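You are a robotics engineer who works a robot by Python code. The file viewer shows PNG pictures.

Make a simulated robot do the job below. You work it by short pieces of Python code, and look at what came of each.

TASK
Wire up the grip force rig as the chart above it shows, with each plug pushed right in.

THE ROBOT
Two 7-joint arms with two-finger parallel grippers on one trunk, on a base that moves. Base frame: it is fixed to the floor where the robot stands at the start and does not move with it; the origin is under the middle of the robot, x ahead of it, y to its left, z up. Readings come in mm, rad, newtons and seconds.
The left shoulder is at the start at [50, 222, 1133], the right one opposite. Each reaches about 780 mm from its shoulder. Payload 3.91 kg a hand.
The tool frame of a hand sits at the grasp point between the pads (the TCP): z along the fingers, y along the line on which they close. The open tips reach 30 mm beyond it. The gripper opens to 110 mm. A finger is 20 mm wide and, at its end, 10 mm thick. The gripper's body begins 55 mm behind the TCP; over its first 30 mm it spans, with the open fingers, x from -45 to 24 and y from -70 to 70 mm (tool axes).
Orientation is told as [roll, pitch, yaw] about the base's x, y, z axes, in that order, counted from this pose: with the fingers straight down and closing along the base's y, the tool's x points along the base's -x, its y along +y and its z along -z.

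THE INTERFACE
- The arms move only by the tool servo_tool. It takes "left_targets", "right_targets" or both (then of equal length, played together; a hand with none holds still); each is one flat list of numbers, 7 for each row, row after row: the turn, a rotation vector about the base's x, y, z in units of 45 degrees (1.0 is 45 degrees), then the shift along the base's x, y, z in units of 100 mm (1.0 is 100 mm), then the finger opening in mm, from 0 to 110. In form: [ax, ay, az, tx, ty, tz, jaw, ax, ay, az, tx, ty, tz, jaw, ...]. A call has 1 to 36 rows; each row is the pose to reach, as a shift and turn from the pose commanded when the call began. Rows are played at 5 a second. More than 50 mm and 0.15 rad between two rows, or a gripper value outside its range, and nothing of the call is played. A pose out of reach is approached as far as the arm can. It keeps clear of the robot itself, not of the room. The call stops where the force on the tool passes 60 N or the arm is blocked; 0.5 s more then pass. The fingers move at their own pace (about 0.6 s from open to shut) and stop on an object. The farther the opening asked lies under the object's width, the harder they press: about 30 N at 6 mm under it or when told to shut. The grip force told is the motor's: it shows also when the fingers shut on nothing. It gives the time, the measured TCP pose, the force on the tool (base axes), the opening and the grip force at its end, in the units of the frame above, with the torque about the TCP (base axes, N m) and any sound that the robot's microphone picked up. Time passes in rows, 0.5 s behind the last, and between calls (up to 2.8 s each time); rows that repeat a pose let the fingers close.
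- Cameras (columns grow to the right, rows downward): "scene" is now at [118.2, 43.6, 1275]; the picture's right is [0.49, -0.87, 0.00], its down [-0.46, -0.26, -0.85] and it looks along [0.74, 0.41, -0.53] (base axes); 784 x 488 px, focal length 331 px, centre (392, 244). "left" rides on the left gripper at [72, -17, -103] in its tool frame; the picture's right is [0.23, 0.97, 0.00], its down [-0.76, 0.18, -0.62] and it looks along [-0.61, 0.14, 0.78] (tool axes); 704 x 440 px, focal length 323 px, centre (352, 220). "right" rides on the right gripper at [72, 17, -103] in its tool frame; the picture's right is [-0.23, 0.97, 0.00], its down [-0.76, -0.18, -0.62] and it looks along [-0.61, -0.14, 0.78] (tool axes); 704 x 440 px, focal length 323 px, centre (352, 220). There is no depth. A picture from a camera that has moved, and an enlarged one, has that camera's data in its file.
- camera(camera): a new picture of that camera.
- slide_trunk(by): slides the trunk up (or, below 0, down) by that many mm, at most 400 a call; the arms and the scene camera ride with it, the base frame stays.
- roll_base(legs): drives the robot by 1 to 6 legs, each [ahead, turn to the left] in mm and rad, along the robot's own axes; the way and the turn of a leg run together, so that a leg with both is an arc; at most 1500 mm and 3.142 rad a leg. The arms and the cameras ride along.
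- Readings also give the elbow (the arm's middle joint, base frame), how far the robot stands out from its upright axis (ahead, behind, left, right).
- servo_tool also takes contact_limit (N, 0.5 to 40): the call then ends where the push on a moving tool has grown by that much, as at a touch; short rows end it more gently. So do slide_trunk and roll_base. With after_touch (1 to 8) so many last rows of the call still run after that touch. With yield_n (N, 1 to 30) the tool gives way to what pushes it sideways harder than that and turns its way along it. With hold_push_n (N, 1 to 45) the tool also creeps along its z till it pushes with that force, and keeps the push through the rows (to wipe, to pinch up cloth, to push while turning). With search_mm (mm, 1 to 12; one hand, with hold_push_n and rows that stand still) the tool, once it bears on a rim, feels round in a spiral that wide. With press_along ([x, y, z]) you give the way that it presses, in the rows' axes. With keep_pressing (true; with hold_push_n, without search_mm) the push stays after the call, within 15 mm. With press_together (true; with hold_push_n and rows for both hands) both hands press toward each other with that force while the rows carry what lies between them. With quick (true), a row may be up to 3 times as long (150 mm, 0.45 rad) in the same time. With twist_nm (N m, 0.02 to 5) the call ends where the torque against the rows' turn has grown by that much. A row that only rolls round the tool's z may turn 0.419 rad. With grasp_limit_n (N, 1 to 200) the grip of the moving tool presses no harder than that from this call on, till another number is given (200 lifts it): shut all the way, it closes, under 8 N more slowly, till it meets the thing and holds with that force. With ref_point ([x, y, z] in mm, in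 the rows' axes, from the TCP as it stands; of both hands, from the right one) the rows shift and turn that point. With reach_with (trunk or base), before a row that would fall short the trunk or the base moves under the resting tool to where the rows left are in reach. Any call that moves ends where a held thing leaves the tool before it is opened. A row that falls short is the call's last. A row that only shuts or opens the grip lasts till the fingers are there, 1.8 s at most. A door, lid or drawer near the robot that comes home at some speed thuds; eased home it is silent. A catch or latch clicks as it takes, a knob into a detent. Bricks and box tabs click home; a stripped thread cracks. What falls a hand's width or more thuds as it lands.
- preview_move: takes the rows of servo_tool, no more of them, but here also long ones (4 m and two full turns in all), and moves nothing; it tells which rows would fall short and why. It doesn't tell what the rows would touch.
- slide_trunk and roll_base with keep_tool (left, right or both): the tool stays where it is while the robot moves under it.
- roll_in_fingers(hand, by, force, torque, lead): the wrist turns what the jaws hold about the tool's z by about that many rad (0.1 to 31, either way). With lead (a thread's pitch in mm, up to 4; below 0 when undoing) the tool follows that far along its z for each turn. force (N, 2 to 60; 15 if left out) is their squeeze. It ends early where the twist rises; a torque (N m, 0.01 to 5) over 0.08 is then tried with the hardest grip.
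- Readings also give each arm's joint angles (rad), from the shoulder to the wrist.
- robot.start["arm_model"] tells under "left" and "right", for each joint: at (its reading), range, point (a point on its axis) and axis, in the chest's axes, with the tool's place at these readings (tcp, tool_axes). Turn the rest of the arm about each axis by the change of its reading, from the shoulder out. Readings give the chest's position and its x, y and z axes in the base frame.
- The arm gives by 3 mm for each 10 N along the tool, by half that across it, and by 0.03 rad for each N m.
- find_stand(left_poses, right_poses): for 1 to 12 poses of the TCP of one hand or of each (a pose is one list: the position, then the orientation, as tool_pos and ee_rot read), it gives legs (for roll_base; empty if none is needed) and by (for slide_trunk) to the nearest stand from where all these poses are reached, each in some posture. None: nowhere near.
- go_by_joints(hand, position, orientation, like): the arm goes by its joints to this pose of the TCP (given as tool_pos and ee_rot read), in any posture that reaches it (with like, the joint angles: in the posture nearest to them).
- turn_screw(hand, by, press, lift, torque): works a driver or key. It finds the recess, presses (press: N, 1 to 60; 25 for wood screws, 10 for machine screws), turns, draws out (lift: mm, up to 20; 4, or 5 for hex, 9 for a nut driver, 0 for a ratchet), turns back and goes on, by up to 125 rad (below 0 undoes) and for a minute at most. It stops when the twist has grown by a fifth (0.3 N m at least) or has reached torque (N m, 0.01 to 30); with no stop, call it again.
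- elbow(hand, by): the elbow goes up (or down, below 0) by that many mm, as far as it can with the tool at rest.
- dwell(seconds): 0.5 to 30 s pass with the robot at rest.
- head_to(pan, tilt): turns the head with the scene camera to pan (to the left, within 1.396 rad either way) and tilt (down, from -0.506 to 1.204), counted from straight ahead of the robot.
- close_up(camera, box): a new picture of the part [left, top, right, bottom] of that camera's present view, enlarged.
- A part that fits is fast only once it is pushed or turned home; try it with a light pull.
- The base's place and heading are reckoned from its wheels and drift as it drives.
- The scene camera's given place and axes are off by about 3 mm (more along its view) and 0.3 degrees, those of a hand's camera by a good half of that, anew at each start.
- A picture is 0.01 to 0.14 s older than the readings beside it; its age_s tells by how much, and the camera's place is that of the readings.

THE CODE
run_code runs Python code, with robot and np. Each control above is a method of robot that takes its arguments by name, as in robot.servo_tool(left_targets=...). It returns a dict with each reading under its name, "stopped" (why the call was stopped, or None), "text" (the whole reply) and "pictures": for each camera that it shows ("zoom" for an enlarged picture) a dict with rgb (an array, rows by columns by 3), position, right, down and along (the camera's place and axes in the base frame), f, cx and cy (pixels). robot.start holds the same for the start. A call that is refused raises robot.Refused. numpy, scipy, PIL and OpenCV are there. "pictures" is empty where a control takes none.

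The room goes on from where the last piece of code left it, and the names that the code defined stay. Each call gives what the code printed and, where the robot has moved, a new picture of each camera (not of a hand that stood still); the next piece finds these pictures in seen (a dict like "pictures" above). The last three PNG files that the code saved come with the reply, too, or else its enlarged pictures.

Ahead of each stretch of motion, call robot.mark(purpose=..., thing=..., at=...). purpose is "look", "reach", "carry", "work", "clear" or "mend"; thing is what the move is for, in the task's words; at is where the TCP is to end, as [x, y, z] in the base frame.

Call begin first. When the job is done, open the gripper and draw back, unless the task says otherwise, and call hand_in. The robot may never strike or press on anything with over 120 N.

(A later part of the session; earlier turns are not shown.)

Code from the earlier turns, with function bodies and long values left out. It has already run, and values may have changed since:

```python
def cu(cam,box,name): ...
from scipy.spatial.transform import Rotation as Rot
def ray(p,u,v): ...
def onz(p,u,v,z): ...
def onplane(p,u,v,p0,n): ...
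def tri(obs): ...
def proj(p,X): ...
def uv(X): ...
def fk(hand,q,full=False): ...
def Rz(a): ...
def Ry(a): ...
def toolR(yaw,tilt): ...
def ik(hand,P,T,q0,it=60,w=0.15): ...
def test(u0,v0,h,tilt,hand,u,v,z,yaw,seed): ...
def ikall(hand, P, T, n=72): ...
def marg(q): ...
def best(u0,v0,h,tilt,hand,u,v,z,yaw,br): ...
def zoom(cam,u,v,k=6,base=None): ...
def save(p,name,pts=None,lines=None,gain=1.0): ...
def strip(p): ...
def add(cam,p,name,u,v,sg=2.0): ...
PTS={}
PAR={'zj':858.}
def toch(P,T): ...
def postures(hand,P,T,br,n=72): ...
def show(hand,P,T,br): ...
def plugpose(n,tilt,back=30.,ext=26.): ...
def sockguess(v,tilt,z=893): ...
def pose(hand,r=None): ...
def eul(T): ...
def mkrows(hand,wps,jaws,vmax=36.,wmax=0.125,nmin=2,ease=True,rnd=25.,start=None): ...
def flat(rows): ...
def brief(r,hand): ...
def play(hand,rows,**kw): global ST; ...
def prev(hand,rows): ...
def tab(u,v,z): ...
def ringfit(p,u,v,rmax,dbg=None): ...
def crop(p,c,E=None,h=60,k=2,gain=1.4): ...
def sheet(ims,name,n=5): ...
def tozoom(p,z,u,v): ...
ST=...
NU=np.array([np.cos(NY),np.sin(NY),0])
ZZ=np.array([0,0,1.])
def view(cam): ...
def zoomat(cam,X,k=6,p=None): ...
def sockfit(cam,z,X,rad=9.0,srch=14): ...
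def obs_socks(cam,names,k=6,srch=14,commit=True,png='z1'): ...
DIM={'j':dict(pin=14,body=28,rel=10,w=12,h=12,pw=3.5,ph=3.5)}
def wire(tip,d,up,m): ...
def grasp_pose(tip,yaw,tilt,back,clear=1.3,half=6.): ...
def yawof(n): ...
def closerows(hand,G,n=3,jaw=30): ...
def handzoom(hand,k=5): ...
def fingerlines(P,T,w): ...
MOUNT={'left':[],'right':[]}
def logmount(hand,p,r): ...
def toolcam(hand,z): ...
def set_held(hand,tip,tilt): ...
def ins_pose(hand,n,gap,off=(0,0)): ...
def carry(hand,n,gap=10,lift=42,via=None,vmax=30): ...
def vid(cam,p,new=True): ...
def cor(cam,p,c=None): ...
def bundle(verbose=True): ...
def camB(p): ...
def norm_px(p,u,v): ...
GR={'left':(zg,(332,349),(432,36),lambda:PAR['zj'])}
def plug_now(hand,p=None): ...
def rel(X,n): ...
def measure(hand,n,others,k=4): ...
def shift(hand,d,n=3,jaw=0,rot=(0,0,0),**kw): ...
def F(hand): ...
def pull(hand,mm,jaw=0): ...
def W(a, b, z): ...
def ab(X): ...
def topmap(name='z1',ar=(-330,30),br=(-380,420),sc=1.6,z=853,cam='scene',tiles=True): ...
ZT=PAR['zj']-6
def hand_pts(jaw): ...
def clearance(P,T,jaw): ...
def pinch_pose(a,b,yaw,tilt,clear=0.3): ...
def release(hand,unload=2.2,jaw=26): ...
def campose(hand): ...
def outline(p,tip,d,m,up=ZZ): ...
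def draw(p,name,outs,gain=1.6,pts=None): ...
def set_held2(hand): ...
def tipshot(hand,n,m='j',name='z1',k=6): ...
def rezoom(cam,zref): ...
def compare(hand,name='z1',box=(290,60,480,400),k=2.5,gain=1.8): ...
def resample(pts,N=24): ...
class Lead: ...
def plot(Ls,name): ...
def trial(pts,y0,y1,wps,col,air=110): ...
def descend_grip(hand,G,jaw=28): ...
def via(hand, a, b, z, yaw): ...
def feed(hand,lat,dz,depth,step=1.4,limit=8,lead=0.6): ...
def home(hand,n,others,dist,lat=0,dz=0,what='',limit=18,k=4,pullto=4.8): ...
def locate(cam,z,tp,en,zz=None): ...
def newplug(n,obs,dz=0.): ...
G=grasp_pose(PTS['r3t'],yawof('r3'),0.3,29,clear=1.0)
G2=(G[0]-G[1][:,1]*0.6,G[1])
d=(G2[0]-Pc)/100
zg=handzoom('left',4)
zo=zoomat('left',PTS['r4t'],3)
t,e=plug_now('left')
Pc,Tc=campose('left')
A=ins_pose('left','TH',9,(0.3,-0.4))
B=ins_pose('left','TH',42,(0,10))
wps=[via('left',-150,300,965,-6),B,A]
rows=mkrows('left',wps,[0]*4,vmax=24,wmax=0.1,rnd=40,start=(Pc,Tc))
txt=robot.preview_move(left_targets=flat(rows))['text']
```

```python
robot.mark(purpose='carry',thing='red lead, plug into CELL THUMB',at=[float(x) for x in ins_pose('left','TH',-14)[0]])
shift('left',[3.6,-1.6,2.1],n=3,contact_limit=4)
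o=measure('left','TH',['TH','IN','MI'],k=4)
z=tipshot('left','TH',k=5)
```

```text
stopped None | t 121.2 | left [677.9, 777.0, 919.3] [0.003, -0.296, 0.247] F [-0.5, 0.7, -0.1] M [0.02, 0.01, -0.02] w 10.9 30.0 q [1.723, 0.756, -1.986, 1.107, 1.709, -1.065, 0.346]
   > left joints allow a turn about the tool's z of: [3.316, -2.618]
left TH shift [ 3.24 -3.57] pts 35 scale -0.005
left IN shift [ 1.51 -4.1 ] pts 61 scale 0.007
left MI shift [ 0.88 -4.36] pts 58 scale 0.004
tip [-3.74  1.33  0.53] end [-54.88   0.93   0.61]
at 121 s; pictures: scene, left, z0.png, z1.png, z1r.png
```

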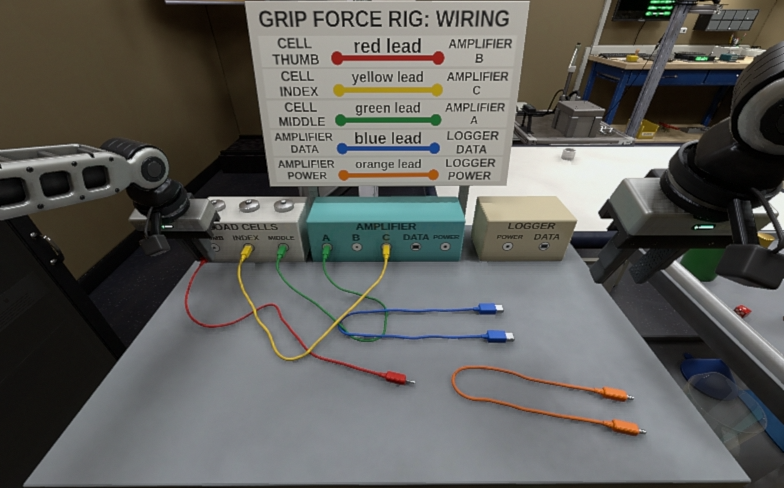

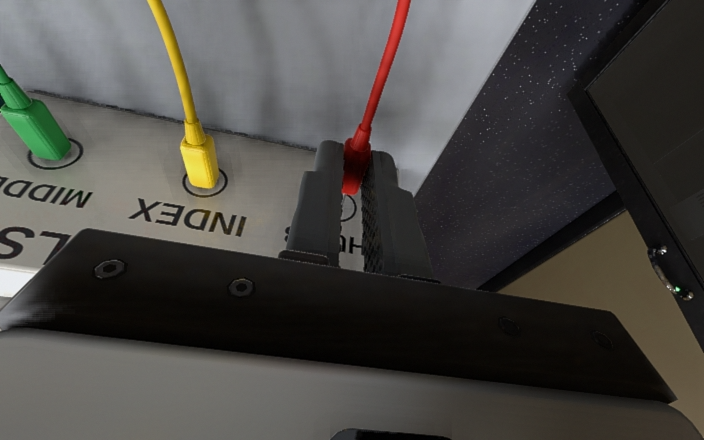

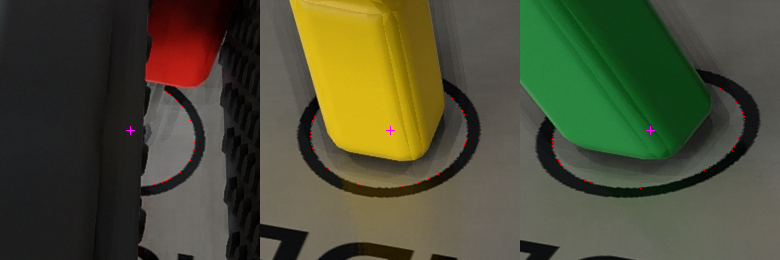

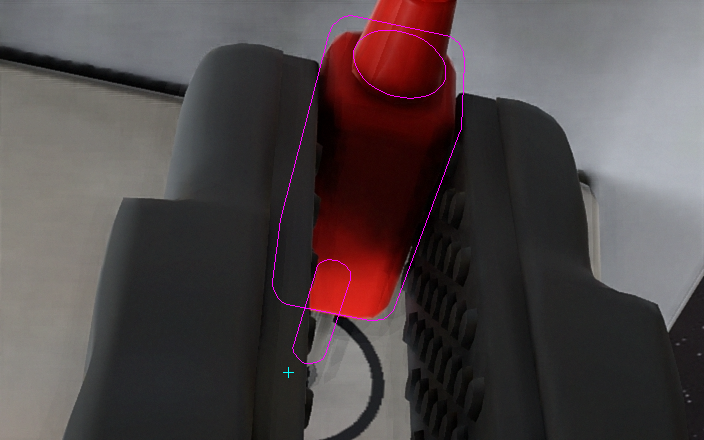

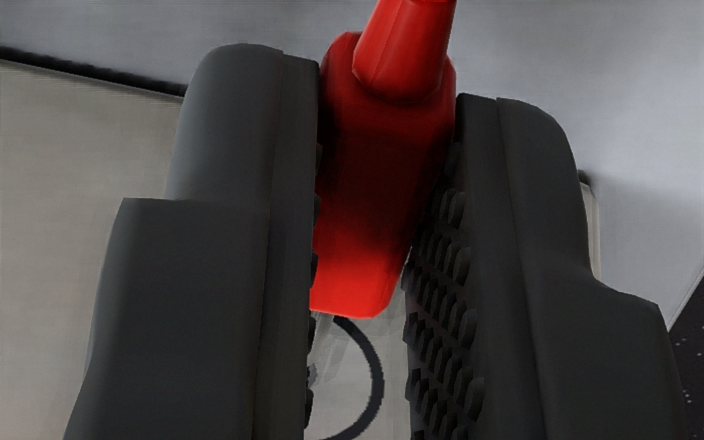

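```python
robot.mark(purpose='work',thing='push red plug into CELL THUMB',at=[float(x) for x in ins_pose('left','TH',-14)[0]])
feed('left',-0.9,-0.9,11.5,lead=1.0)
o=measure('left','TH',['TH','IN','MI'],k=4)
z=tipshot('left','TH',k=5)
```

```text
stopped None | t 123.6 | left [688.0, 777.6, 919.3] [-0.004, -0.298, 0.248] F [-2.8, -0.7, 0.0] M [-0.05, 0.08, 0.03] w 10.9 30.0 q [1.721, 0.712, -2.005, 1.03, 1.763, -1.061, 0.298]
   > left joints allow a turn about the tool's z of: [3.316, -2.793]
F [-2.89 -0.    0.  ]
left TH shift [-1.49  0.14] pts 31 scale -0.001
left IN shift [-1.77  1.41] pts 60 scale 0.006
left MI shift [-1.46  2.83] pts 60 scale 0.004
tip [ 6.35  0.27 -0.12] end [-44.79  -0.05   0.04]
at 124 s; pictures: scene, left, z0.png, z1.png, z1r.png
```

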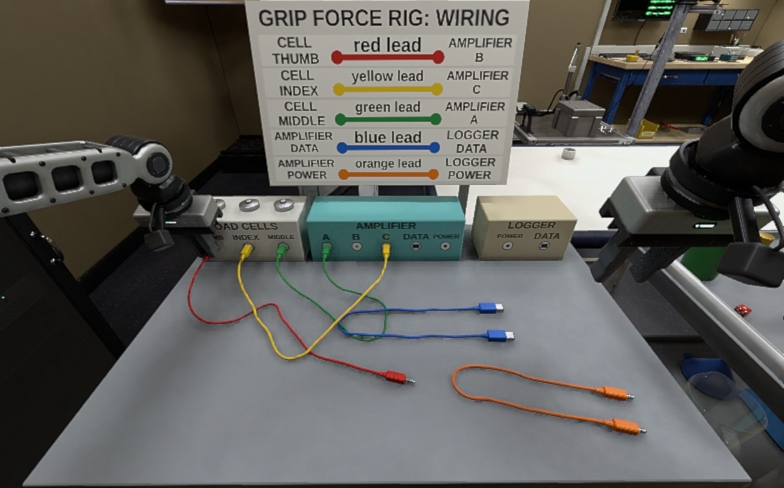

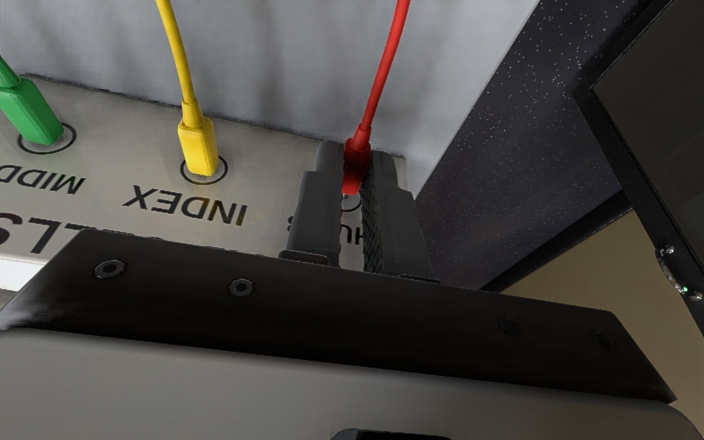

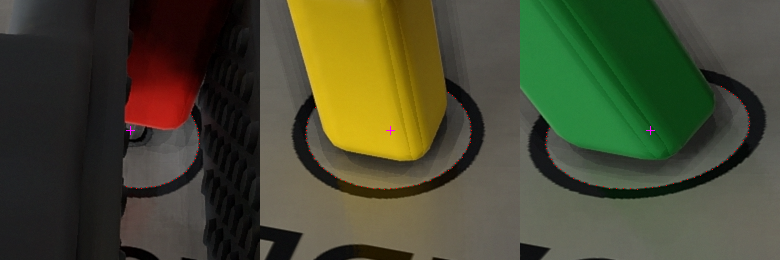

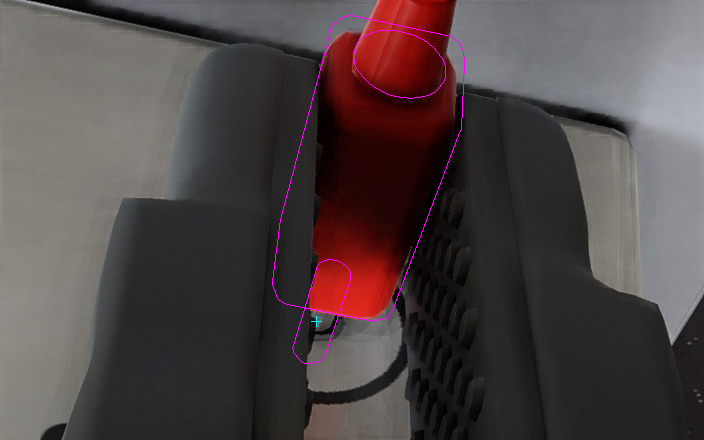

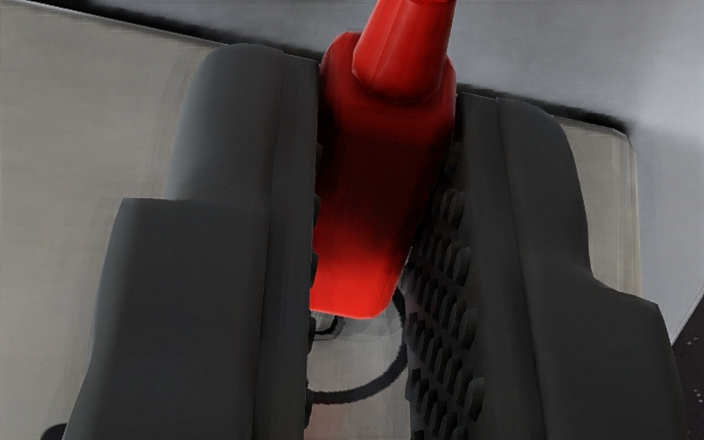

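```python
o=home('left','TH',['IN','MI'],10.2,0,0,'red plug in CELL THUMB',pullto=5.5)
zr_=zoom('scene',398,378,6);save(zr_,'z2',gain=1.3)
topmap('z1',ar=(-385,20),br=(-420,420),sc=1.4)
```

```text
stopped None | t 125.3 | left [694.0, 779.3, 919.2] [-0.005, -0.288, 0.243] F [-8.8, -3.2, 0.8] M [-0.11, 0.24, -0.05] w 10.9 30.3 q [1.702, 0.679, -1.988, 0.958, 1.784, -1.079, 0.257]
   > left joints allow a turn about the tool's z of: [3.142, -2.793]
   > heard: snap
F [-9.31 -0.99  0.8 ]
left IN shift [-11.92   1.31] pts 60 scale 0.012
left MI shift [-16.4   -0.33] pts 59 scale 0.013
tip [13.15  0.23  0.05] end [-37.96   0.14   0.59]
stopped None | t 126.4 | left [693.6, 779.1, 918.8] [-0.005, -0.302, 0.247] F [2.6, 0.3, -2.0] M [-0.02, 0.03, -0.03] w 10.9 29.7 q [1.709, 0.696, -1.991, 0.993, 1.766, -1.061, 0.279]
   > left joints allow a turn about the tool's z of: [3.142, -2.793]
F [ 2.76 -0.28 -2.42]
left IN shift [-1.93 -0.97] pts 59 scale 0.008
left MI shift [-4.33 -0.83] pts 60 scale 0.007
tip [12.69  0.37  0.19] end [-38.42   0.08   0.1 ]
at 126 s; pictures: scene, left, z0.png, z2.png, z1.png
```

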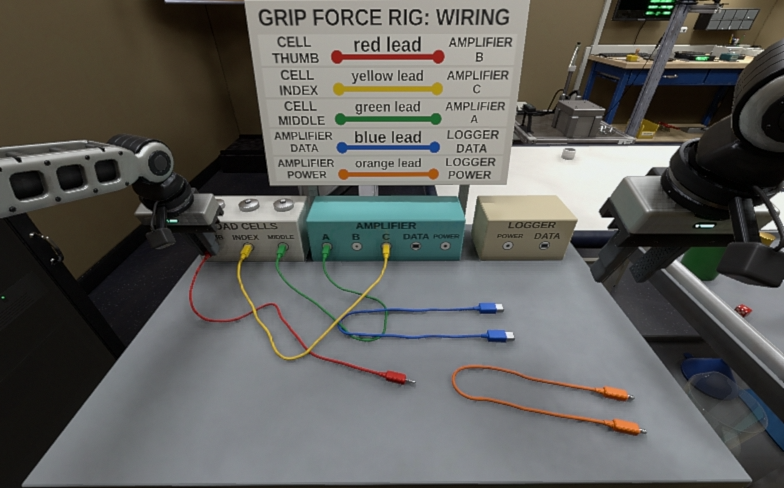

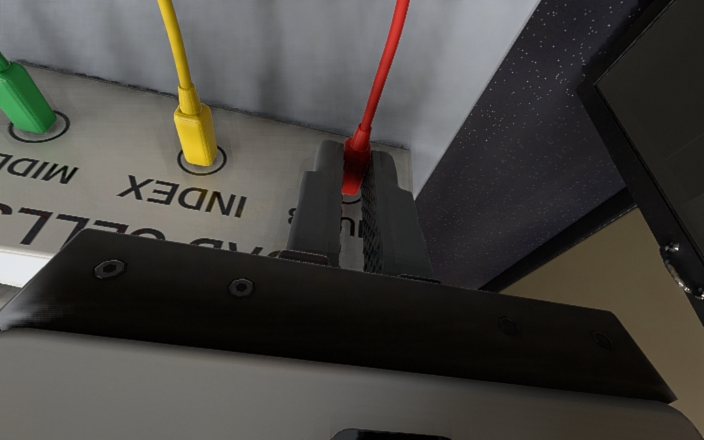

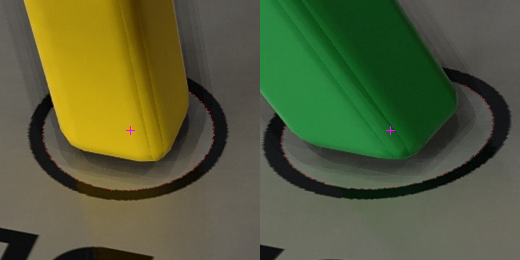

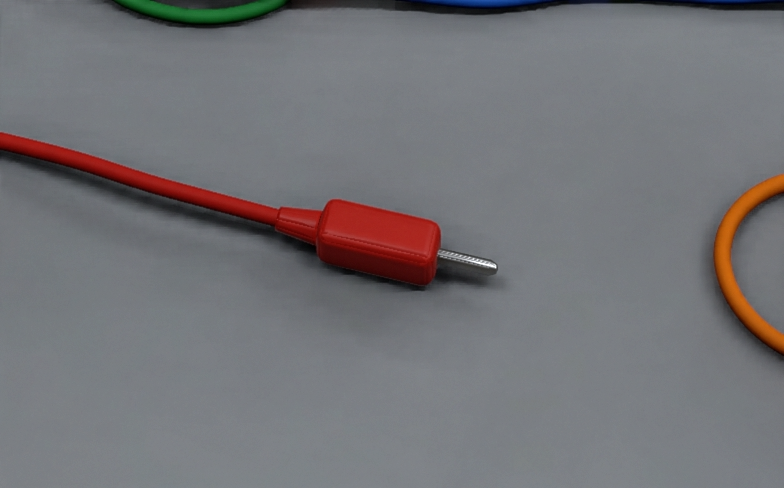

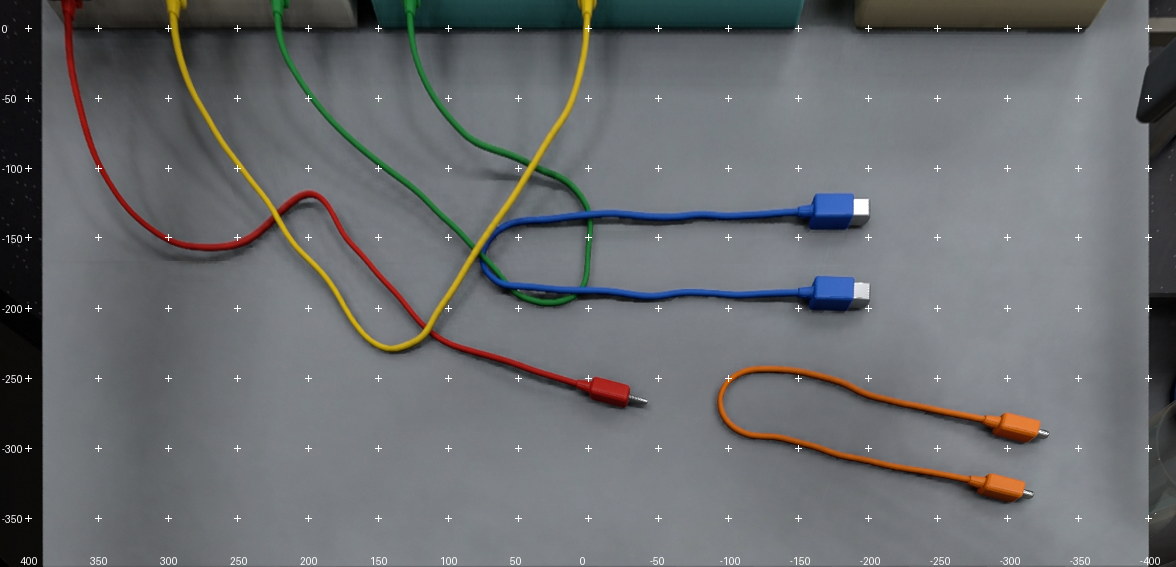

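```python
pull('left',1.1)
o=measure('left','TH',['IN','MI'],k=4)
z=tipshot('left','TH',k=5)
```

```text
stopped None | t 127.5 | left [693.7, 781.0, 918.2] [-0.007, -0.307, 0.246] F [4.6, 0.7, -1.1] M [0.01, -0.04, 0.02] w 10.9 30.2 q [1.709, 0.7, -1.993, 1.0, 1.761, -1.056, 0.286]
   > left joints allow a turn about the tool's z of: [3.316, -2.793]
F [ 3.87  0.58 -1.06]
left IN shift [ 3.56 -6.14] pts 61 scale 0.002
left MI shift [ 7.08 -6.15] pts 60 scale -0.003
tip [12.86  0.27  0.25] end [-38.25  -0.07  -0.15]
at 128 s; pictures: scene, z0.png, z1.png, z1r.png
```

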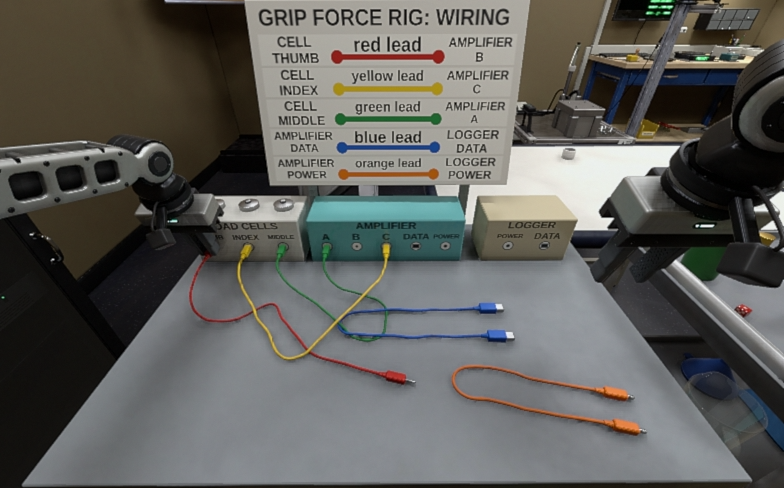

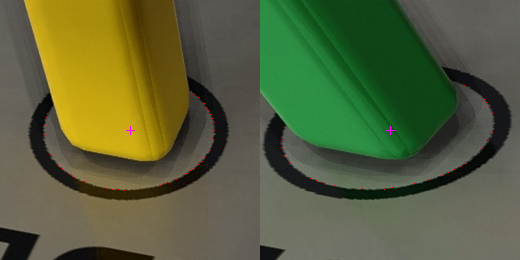

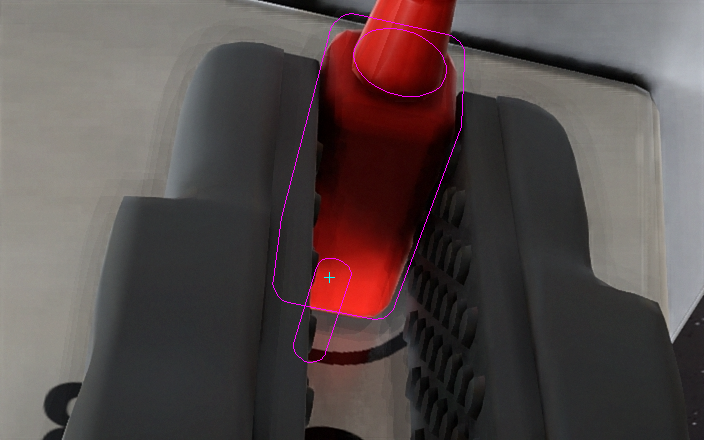

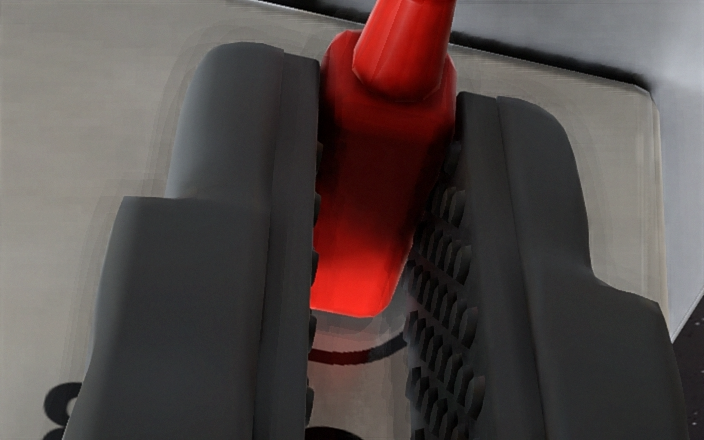

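```python
t,e,yw=locate('scene',zr_,(496,268),(277,218))
G=grasp_pose(t,yw,0.36,29,clear=1.0)
print('margins',marg(postures('left',*G,-1)).max())
Pc,Tc=campose('left')
wps=[(Pc+[0,0,44]-NU*14,Tc),(G[0]+[0,0,62],G[1]),(G[0]+[0,0,6],G[1])]
rows=mkrows('left',wps,[26,28,28,28],vmax=34,wmax=0.135,rnd=26,start=(Pc,Tc));print(len(rows))
txt=robot.preview_move(left_targets=flat(rows))['text'];print(txt)
if 'every row is in reach' in txt:
    robot.mark(purpose='clear',thing='red plug in CELL THUMB',at=[float(x) for x in Pc])
    release('left',1.8)
    robot.mark(purpose='reach',thing='red lead, second plug',at=[float(x) for x in G[0]])
    play('left',rows)
    z=handzoom('left',3);pc=cor('left',z);draw(pc,'z1',outline(pc,t,t-e,DIM['j']),gain=1.3)
    Pc,Tc=campose('left');print(Pc-G[0],np.round(eul(Tc),4).tolist(),np.round(eul(G[1]),4).tolist())
```

```text
tip [-268.58  -41.74  856.09] len 51.7 yaw -104.4
margins 0.7097729322116542
19
every row is in reach
stopped None | t 128.2 | left [693.3, 778.9, 918.9] [-0.005, -0.3, 0.246] F [-0.8, 0.3, 0.7] M [-0.01, -0.02, -0.02] w 26.1 0.1 q [1.707, 0.695, -1.991, 0.991, 1.766, -1.065, 0.279]
   > left joints allow a turn about the tool's z of: [3.142, -2.793]
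stopped None | t 132.5 | left [547.6, 391.7, 889.1] [0.0, -0.351, -1.576] F [-0.5, 0.1, 0.2] M [0.01, 0.0, 0.01] w 27.8 0.1 q [1.648, 0.456, -1.873, 1.813, 1.763, -0.988, -0.546]
   > left joints allow a turn about the tool's z of: [2.443, -4.189]
[-2.09  0.89  6.88] [0.0004, -0.3524, -1.5757] [0.0, -0.36, -1.5792]
at 132 s; pictures: scene, left, z1.png
```

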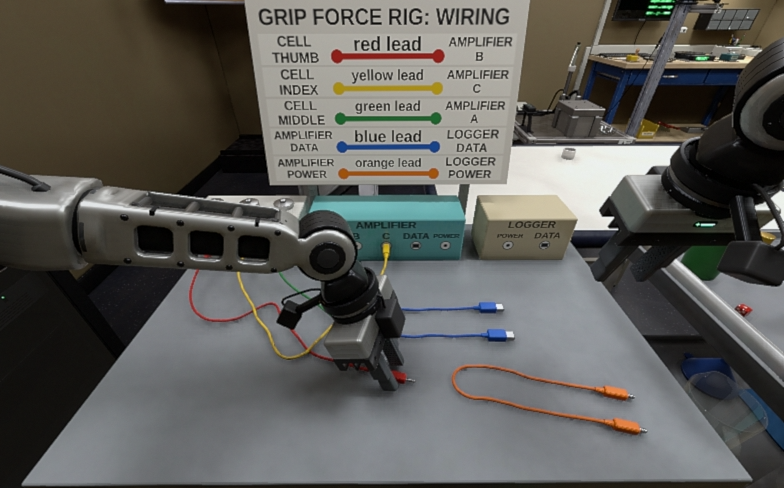

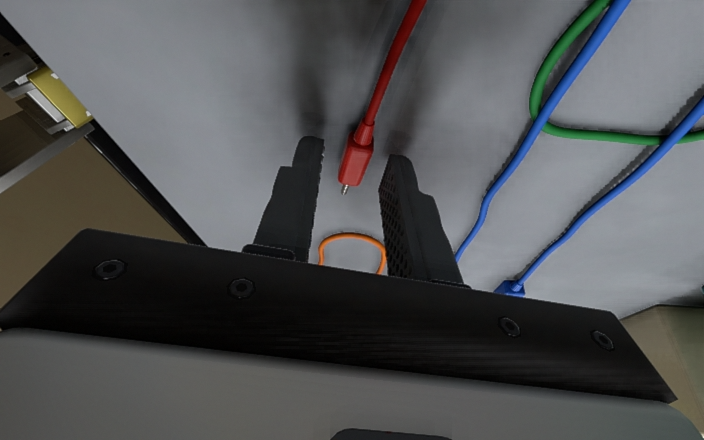

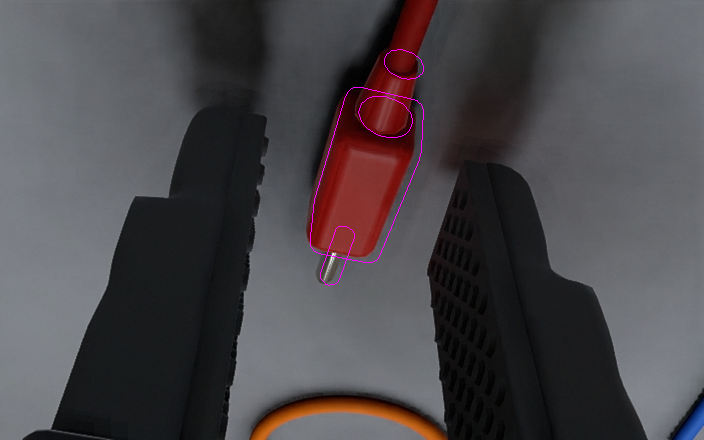

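```python
newplug('r5',[('scene',zr_,(496,268),(277,218)),('left',z,(325,280),(398,59))])
G=grasp_pose(PTS['r5t'],yawof('r5'),0.352,29,clear=1.0)
descend_grip('left',G)
zg=handzoom('left',4);save(zg,'z1',gain=1.6)
```

```text
r5 [-268.81  -41.65  856.14] 52.0 -104.2
to go [ 1.25 -0.82 -6.99]
stopped None | t 133.4 | left [548.2, 389.6, 883.7] [-0.004, -0.351, -1.581] F [-0.4, -0.3, 0.1] M [0.0, -0.02, 0.0] w 27.8 0.1 q [1.634, 0.447, -1.876, 1.799, 1.754, -0.981, -0.557]
   > left joints allow a turn about the tool's z of: [2.443, -4.189]
stopped None | t 133.9 | left [548.2, 389.6, 883.7] [-0.004, -0.351, -1.581] F [0.2, 0.5, -0.9] M [0.0, 0.0, 0.02] w 11.0 30.1 q [1.632, 0.447, -1.876, 1.799, 1.754, -0.983, -0.557]
   > left joints allow a turn about the tool's z of: [2.443, -4.189]
at 134 s; pictures: scene, left, z1.png
```

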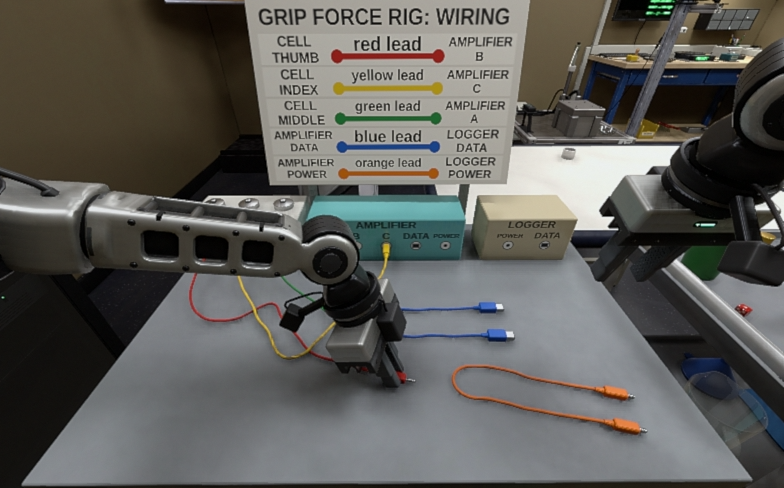

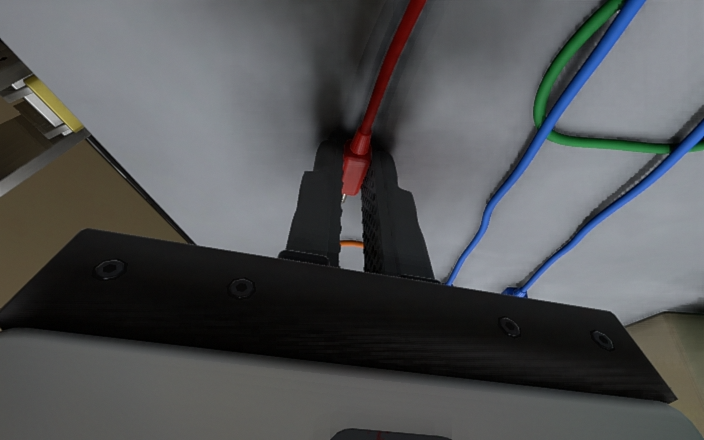

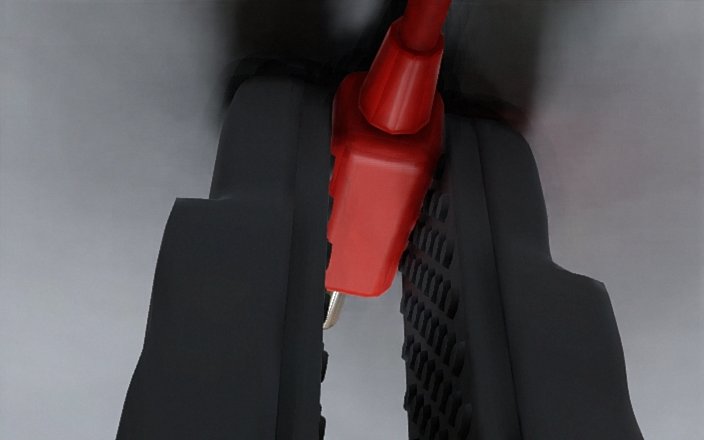

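```python
GR['left']=(zg,(324,323),(418,36),lambda:PAR['zj'])
Pc,Tc=set_held2('left');t,e=plug_now('left');print(np.linalg.norm(t-e))
A=ins_pose('left','B',9,(0.3,-0.3));B=ins_pose('left','B',30,(0,18))
wps=[(Pc+ZZ*45,Tc),via('left',-175,35,942,-45),B,A]
rows=mkrows('left',wps,[0]*5,vmax=24,wmax=0.125,rnd=24,start=(Pc,Tc));print(len(rows))
print(min(clearance(Pc+r_[3:6]*100,Rot.from_rotvec(r_[:3]*np.pi/4).as_matrix()@Tc,12)[0] for r_ in rows))
txt=robot.preview_move(left_targets=flat(rows))['text'];print(txt)
if 'every row is in reach' in txt:
    robot.mark(purpose='carry',thing='red lead, plug for AMPLIFIER B',at=[float(x) for x in A[0]])
    play('left',rows)
    o=measure('left','B',['MI','A','B','C','D'],k=4)
    z=tipshot('left','B',k=5)
```

```text
{'tip': array([-25.82,   0.29,  37.36]), 'tilt': 0.35217131847122873} end [21.98 -0.02 19.79]
50.92441519541206
20
26.41179241083075
every row is in reach
stopped None | t 138.3 | left [739.4, 503.5, 915.7] [0.0, -0.356, 0.246] F [-0.2, 0.0, -0.7] M [0.02, 0.01, -0.01] w 11.0 29.6 q [1.731, 0.209, -2.011, 1.152, 1.585, -1.059, 0.988]
   > left joints allow a turn about the tool's z of: [3.84, -1.92]
left MI shift [ 1.65 -2.  ] pts 62 scale 0.005
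left A shift [ 1.35 -2.48] pts 62 scale 0.006
left B shift [ 2.07 -2.28] pts 32 scale -0.005
left C shift [-0.16 -2.97] pts 59 scale 0.006
left D shift [-1.76 -3.16] pts 88 scale 0.007
tip [-8.72  1.39  0.  ] end [-59.64   0.9   -0.11]
at 138 s; pictures: scene, left, z0.png, z1.png, z1r.png
```

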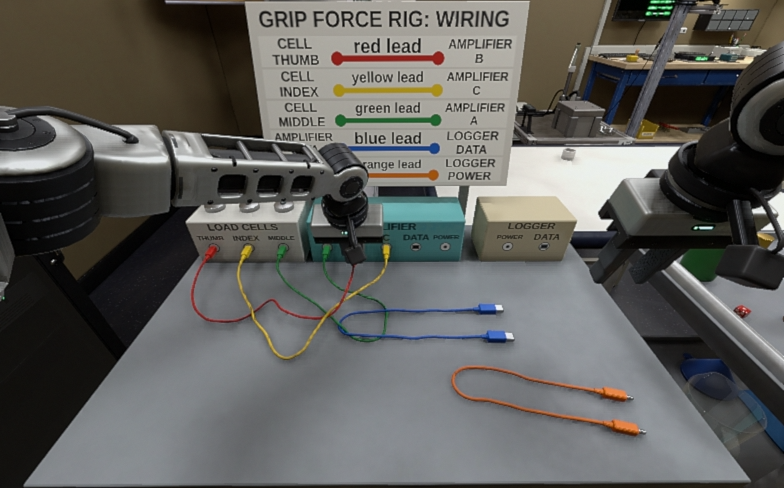

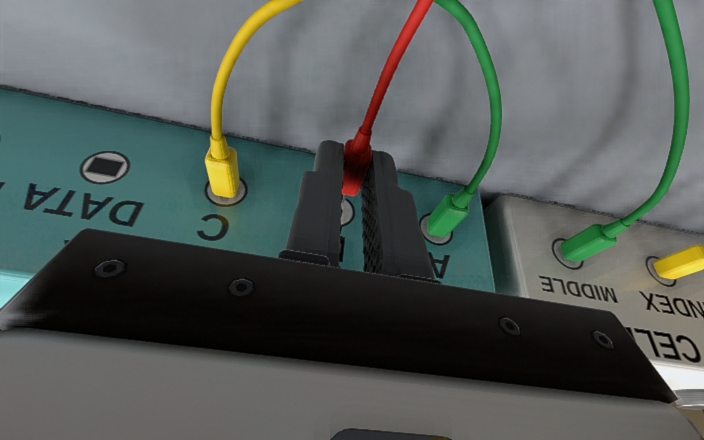

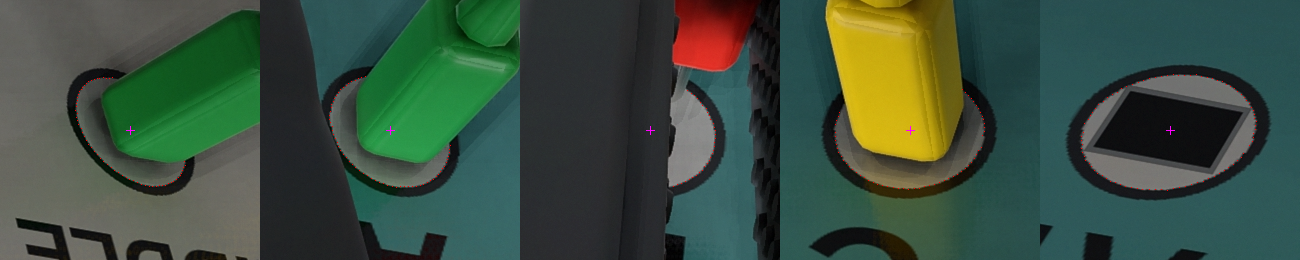

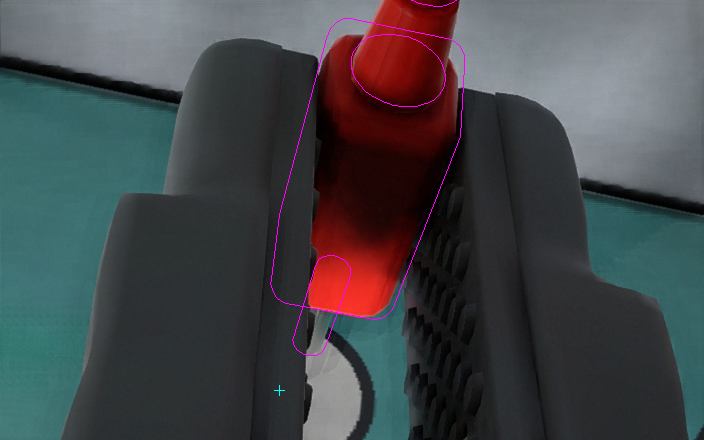

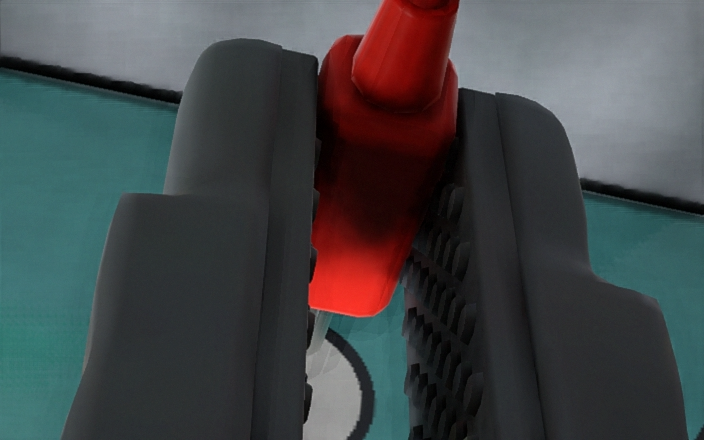

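```python
robot.mark(purpose='carry',thing='red lead, plug into AMPLIFIER B',at=[float(x) for x in ins_pose('left','B',-14)[0]])
shift('left',[5.2,-0.8,0.2],n=3,contact_limit=4)
o=measure('left','B',['MI','A','C','D'],k=4)
if abs(o[1]-0.3)<1.2 and abs(o[2]-0.2)<1.2:
    robot.mark(purpose='work',thing='push red plug into AMPLIFIER B',at=[float(x) for x in ins_pose('left','B',-14)[0]])
    feed('left',0.3-o[1],0.2-o[2],7.5-o[0])
    o=measure('left','B',['MI','A','C','D'],k=4)
z=tipshot('left','B',k=5)
```

```text
stopped None | t 139.4 | left [745.9, 503.4, 914.8] [0.0, -0.356, 0.246] F [-0.5, 0.0, -0.2] M [-0.01, 0.01, 0.03] w 11.0 30.0 q [1.721, 0.194, -2.004, 1.112, 1.592, -1.063, 0.965]
   > left joints allow a turn about the tool's z of: [3.84, -2.094]
left MI shift [-4.04  2.79] pts 62 scale 0.006
left A shift [-4.79  2.59] pts 61 scale 0.006
left C shift [-6.87  2.37] pts 60 scale 0.008
left D shift [-9.47  2.18] pts 86 scale 0.009
tip [-3.45 -0.14 -0.49] end [-54.37  -0.62  -0.57]
stopped None | t 141.6 | left [754.3, 505.0, 917.5] [0.0, -0.351, 0.246] F [-2.9, 1.3, -0.7] M [0.02, 0.09, 0.05] w 11.0 29.9 q [1.702, 0.169, -1.988, 1.035, 1.607, -1.075, 0.909]
   > left joints allow a turn about the tool's z of: [3.84, -2.094]
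F [-2.5   1.96 -0.7 ]
left MI shift [6.72 5.9 ] pts 61 scale 0.007
left A shift [5.65 4.82] pts 61 scale 0.006
left C shift [5.45 3.32] pts 58 scale 0.004
left D shift [5.41 2.57] pts 85 scale 0.005
tip [6.21 0.24 0.41] end [-44.7   -0.27   0.48]
at 142 s; pictures: scene, left, z0.png, z1.png, z1r.png
```

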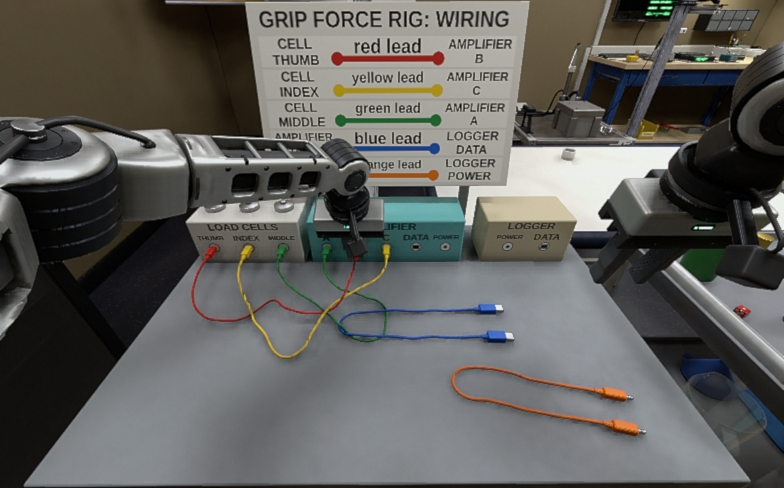

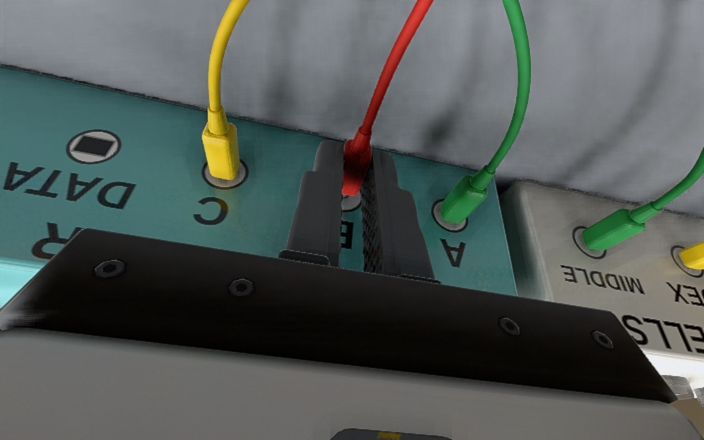

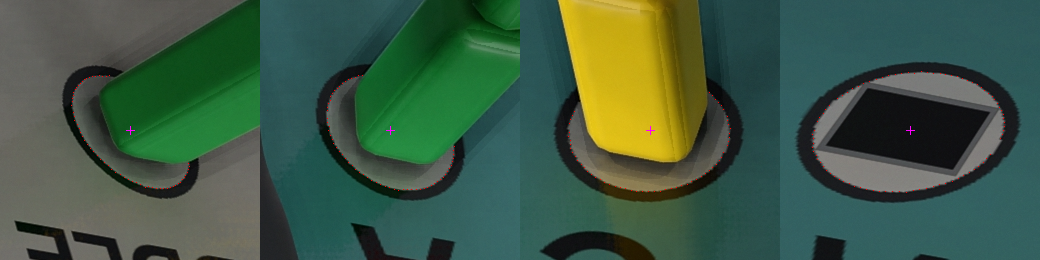

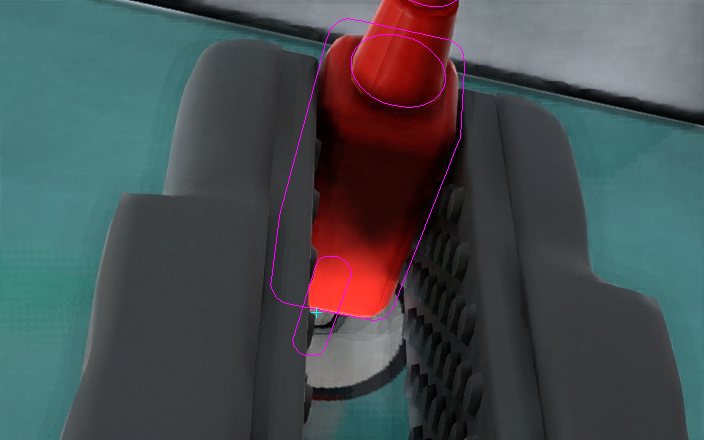

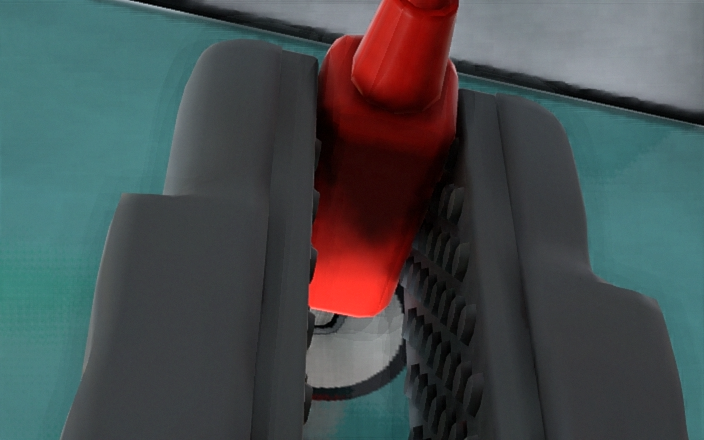

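```python
o=home('left','B',['MI','A','C','D'],10.2,0.3,0,'red plug in AMPLIFIER B',pullto=6.8)
zb=zoom('scene',494,323,6);save(zb,'z1',gain=1.3)
pr=view('right');zbr=zoomat('right',W(-160,-178,858),3.2);save(zbr,'z2',gain=1.2)
```

```text
stopped None | t 143.3 | left [762.2, 507.5, 916.3] [0.0, -0.342, 0.247] F [-10.4, -0.6, 1.6] M [-0.01, 0.21, 0.04] w 11.0 29.7 q [1.684, 0.147, -1.972, 0.969, 1.625, -1.087, 0.86]
   > left joints allow a turn about the tool's z of: [3.84, -2.094]
   > heard: snap
F [-10.24   1.92   1.6 ]
left MI shift [-3.92  3.24] pts 62 scale 0.006
left A shift [-5.24  3.47] pts 59 scale 0.006
left C shift [-7.82  3.27] pts 54 scale 0.008
left D shift [-10.31   3.16] pts 85 scale 0.008
tip [12.89  0.24  0.31] end [-38.02  -0.21   0.78]
stopped None | t 144.4 | left [760.1, 509.5, 916.1] [-0.004, -0.361, 0.244] F [6.0, -0.6, -2.1] M [-0.03, -0.1, -0.09] w 11.0 30.3 q [1.712, 0.161, -2.012, 1.016, 1.634, -1.051, 0.895]
   > left joints allow a turn about the tool's z of: [3.84, -2.094]
F [ 6.33 -1.65 -2.05]
left MI shift [7.97 0.41] pts 61 scale 0.005
left A shift [8.4  0.18] pts 61 scale 0.005
left C shift [ 9.21 -0.02] pts 57 scale 0.003
left D shift [ 9.61 -0.01] pts 81 scale 0.002
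tip [12.85  0.27  0.45] end [-38.05  -0.08  -0.1 ]
at 144 s; pictures: scene, left, z0.png, z1.png, z2.png
```

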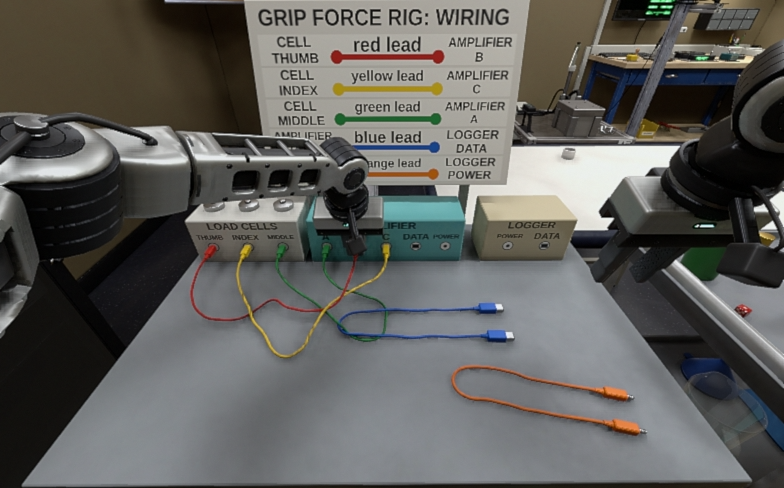

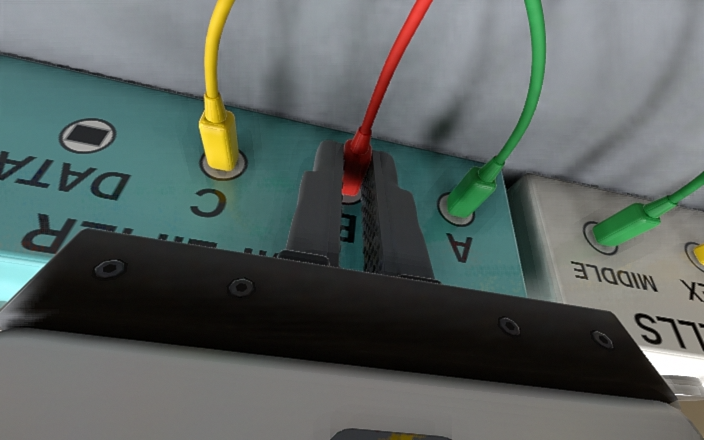

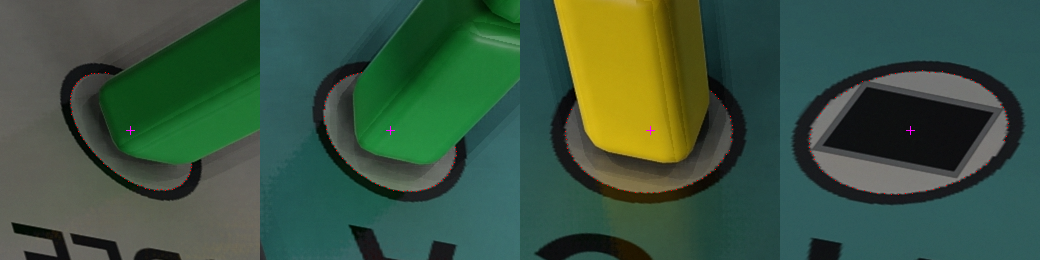

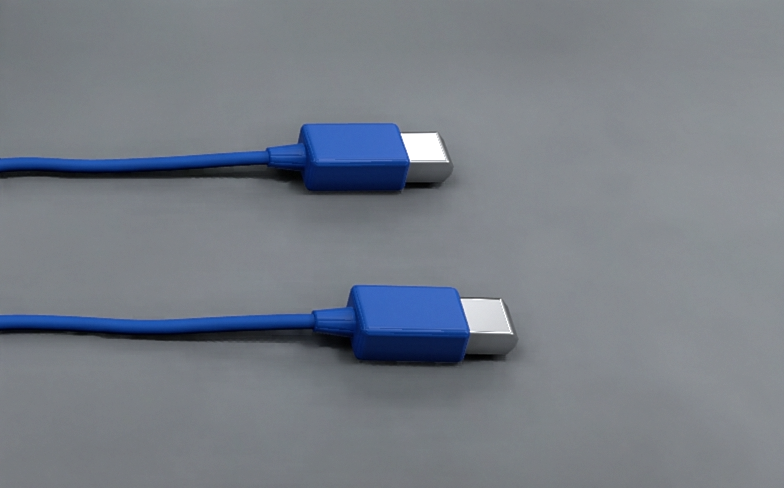

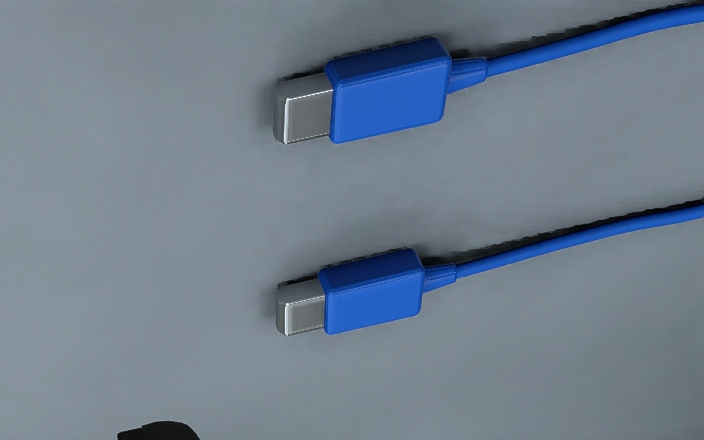

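```python
DIM['u']=dict(pin=13,body=28,rel=10,w=17,h=13,pw=12,ph=8,r=1.5,r0=4,r1=2.75)
zu=ZT+6.5
tb,eb,_=locate('scene',zb,(450,157),(269,157),zu);tb2,eb2,_=locate('scene',zb,(513,326),(315,321),zu)
locate('right',zbr,(277,308),(456,273),zu);locate('right',zbr,(276,109),(486,68),zu)
print(tri([(cor('scene',zb),269,157),(cor('right',zbr),456,273)]),tri([(cor('scene',zb),315,321),(cor('right',zbr),486,68)]),ZT,PAR)
ims=[]
for cam,z_ in(('scene',zb),('right',zbr)):
    pc=cor(cam,z_);draw(pc,'z1' if cam=='scene' else 'z2',outline(pc,tb,tb-eb,DIM['u'])+outline(pc,tb2,tb2-eb2,DIM['u']),gain=1.2)
zf=zoom('right',350,165,4);logmount('right',view('right'),ST);P,T=pose('right')
save(cor('right',zf),'z3',lines=fingerlines(P,T,36.5),gain=2.2)
print([m[0] for m in MOUNT['right']])
```

```text
tip [-135.22 -199.23  857.13] len 51.0 yaw -90.4
tip [-194.03 -199.05  857.13] len 50.6 yaw -92.2
tip [-136.52 -198.24  857.13] len 51.4 yaw -92.4
tip [-195.05 -198.2   857.13] len 51.1 yaw -93.6
(array([702.47, 281.19, 858.89]), array([0.32, 0.32])) (array([647.42, 267.27, 858.53]), array([0.28, 0.28])) 850.6319923614378 {'zj': np.float64(856.1810116275174), 'zs': np.float64(889.943091169203)}
[array([  72.68,   15.78, -105.36]), array([  71.69,   19.11, -104.05]), array([  73.92,   16.15, -104.37]), array([  72.64,   19.28, -103.45])]
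at 144 s; pictures: z1.png, z2.png, z3.png
```

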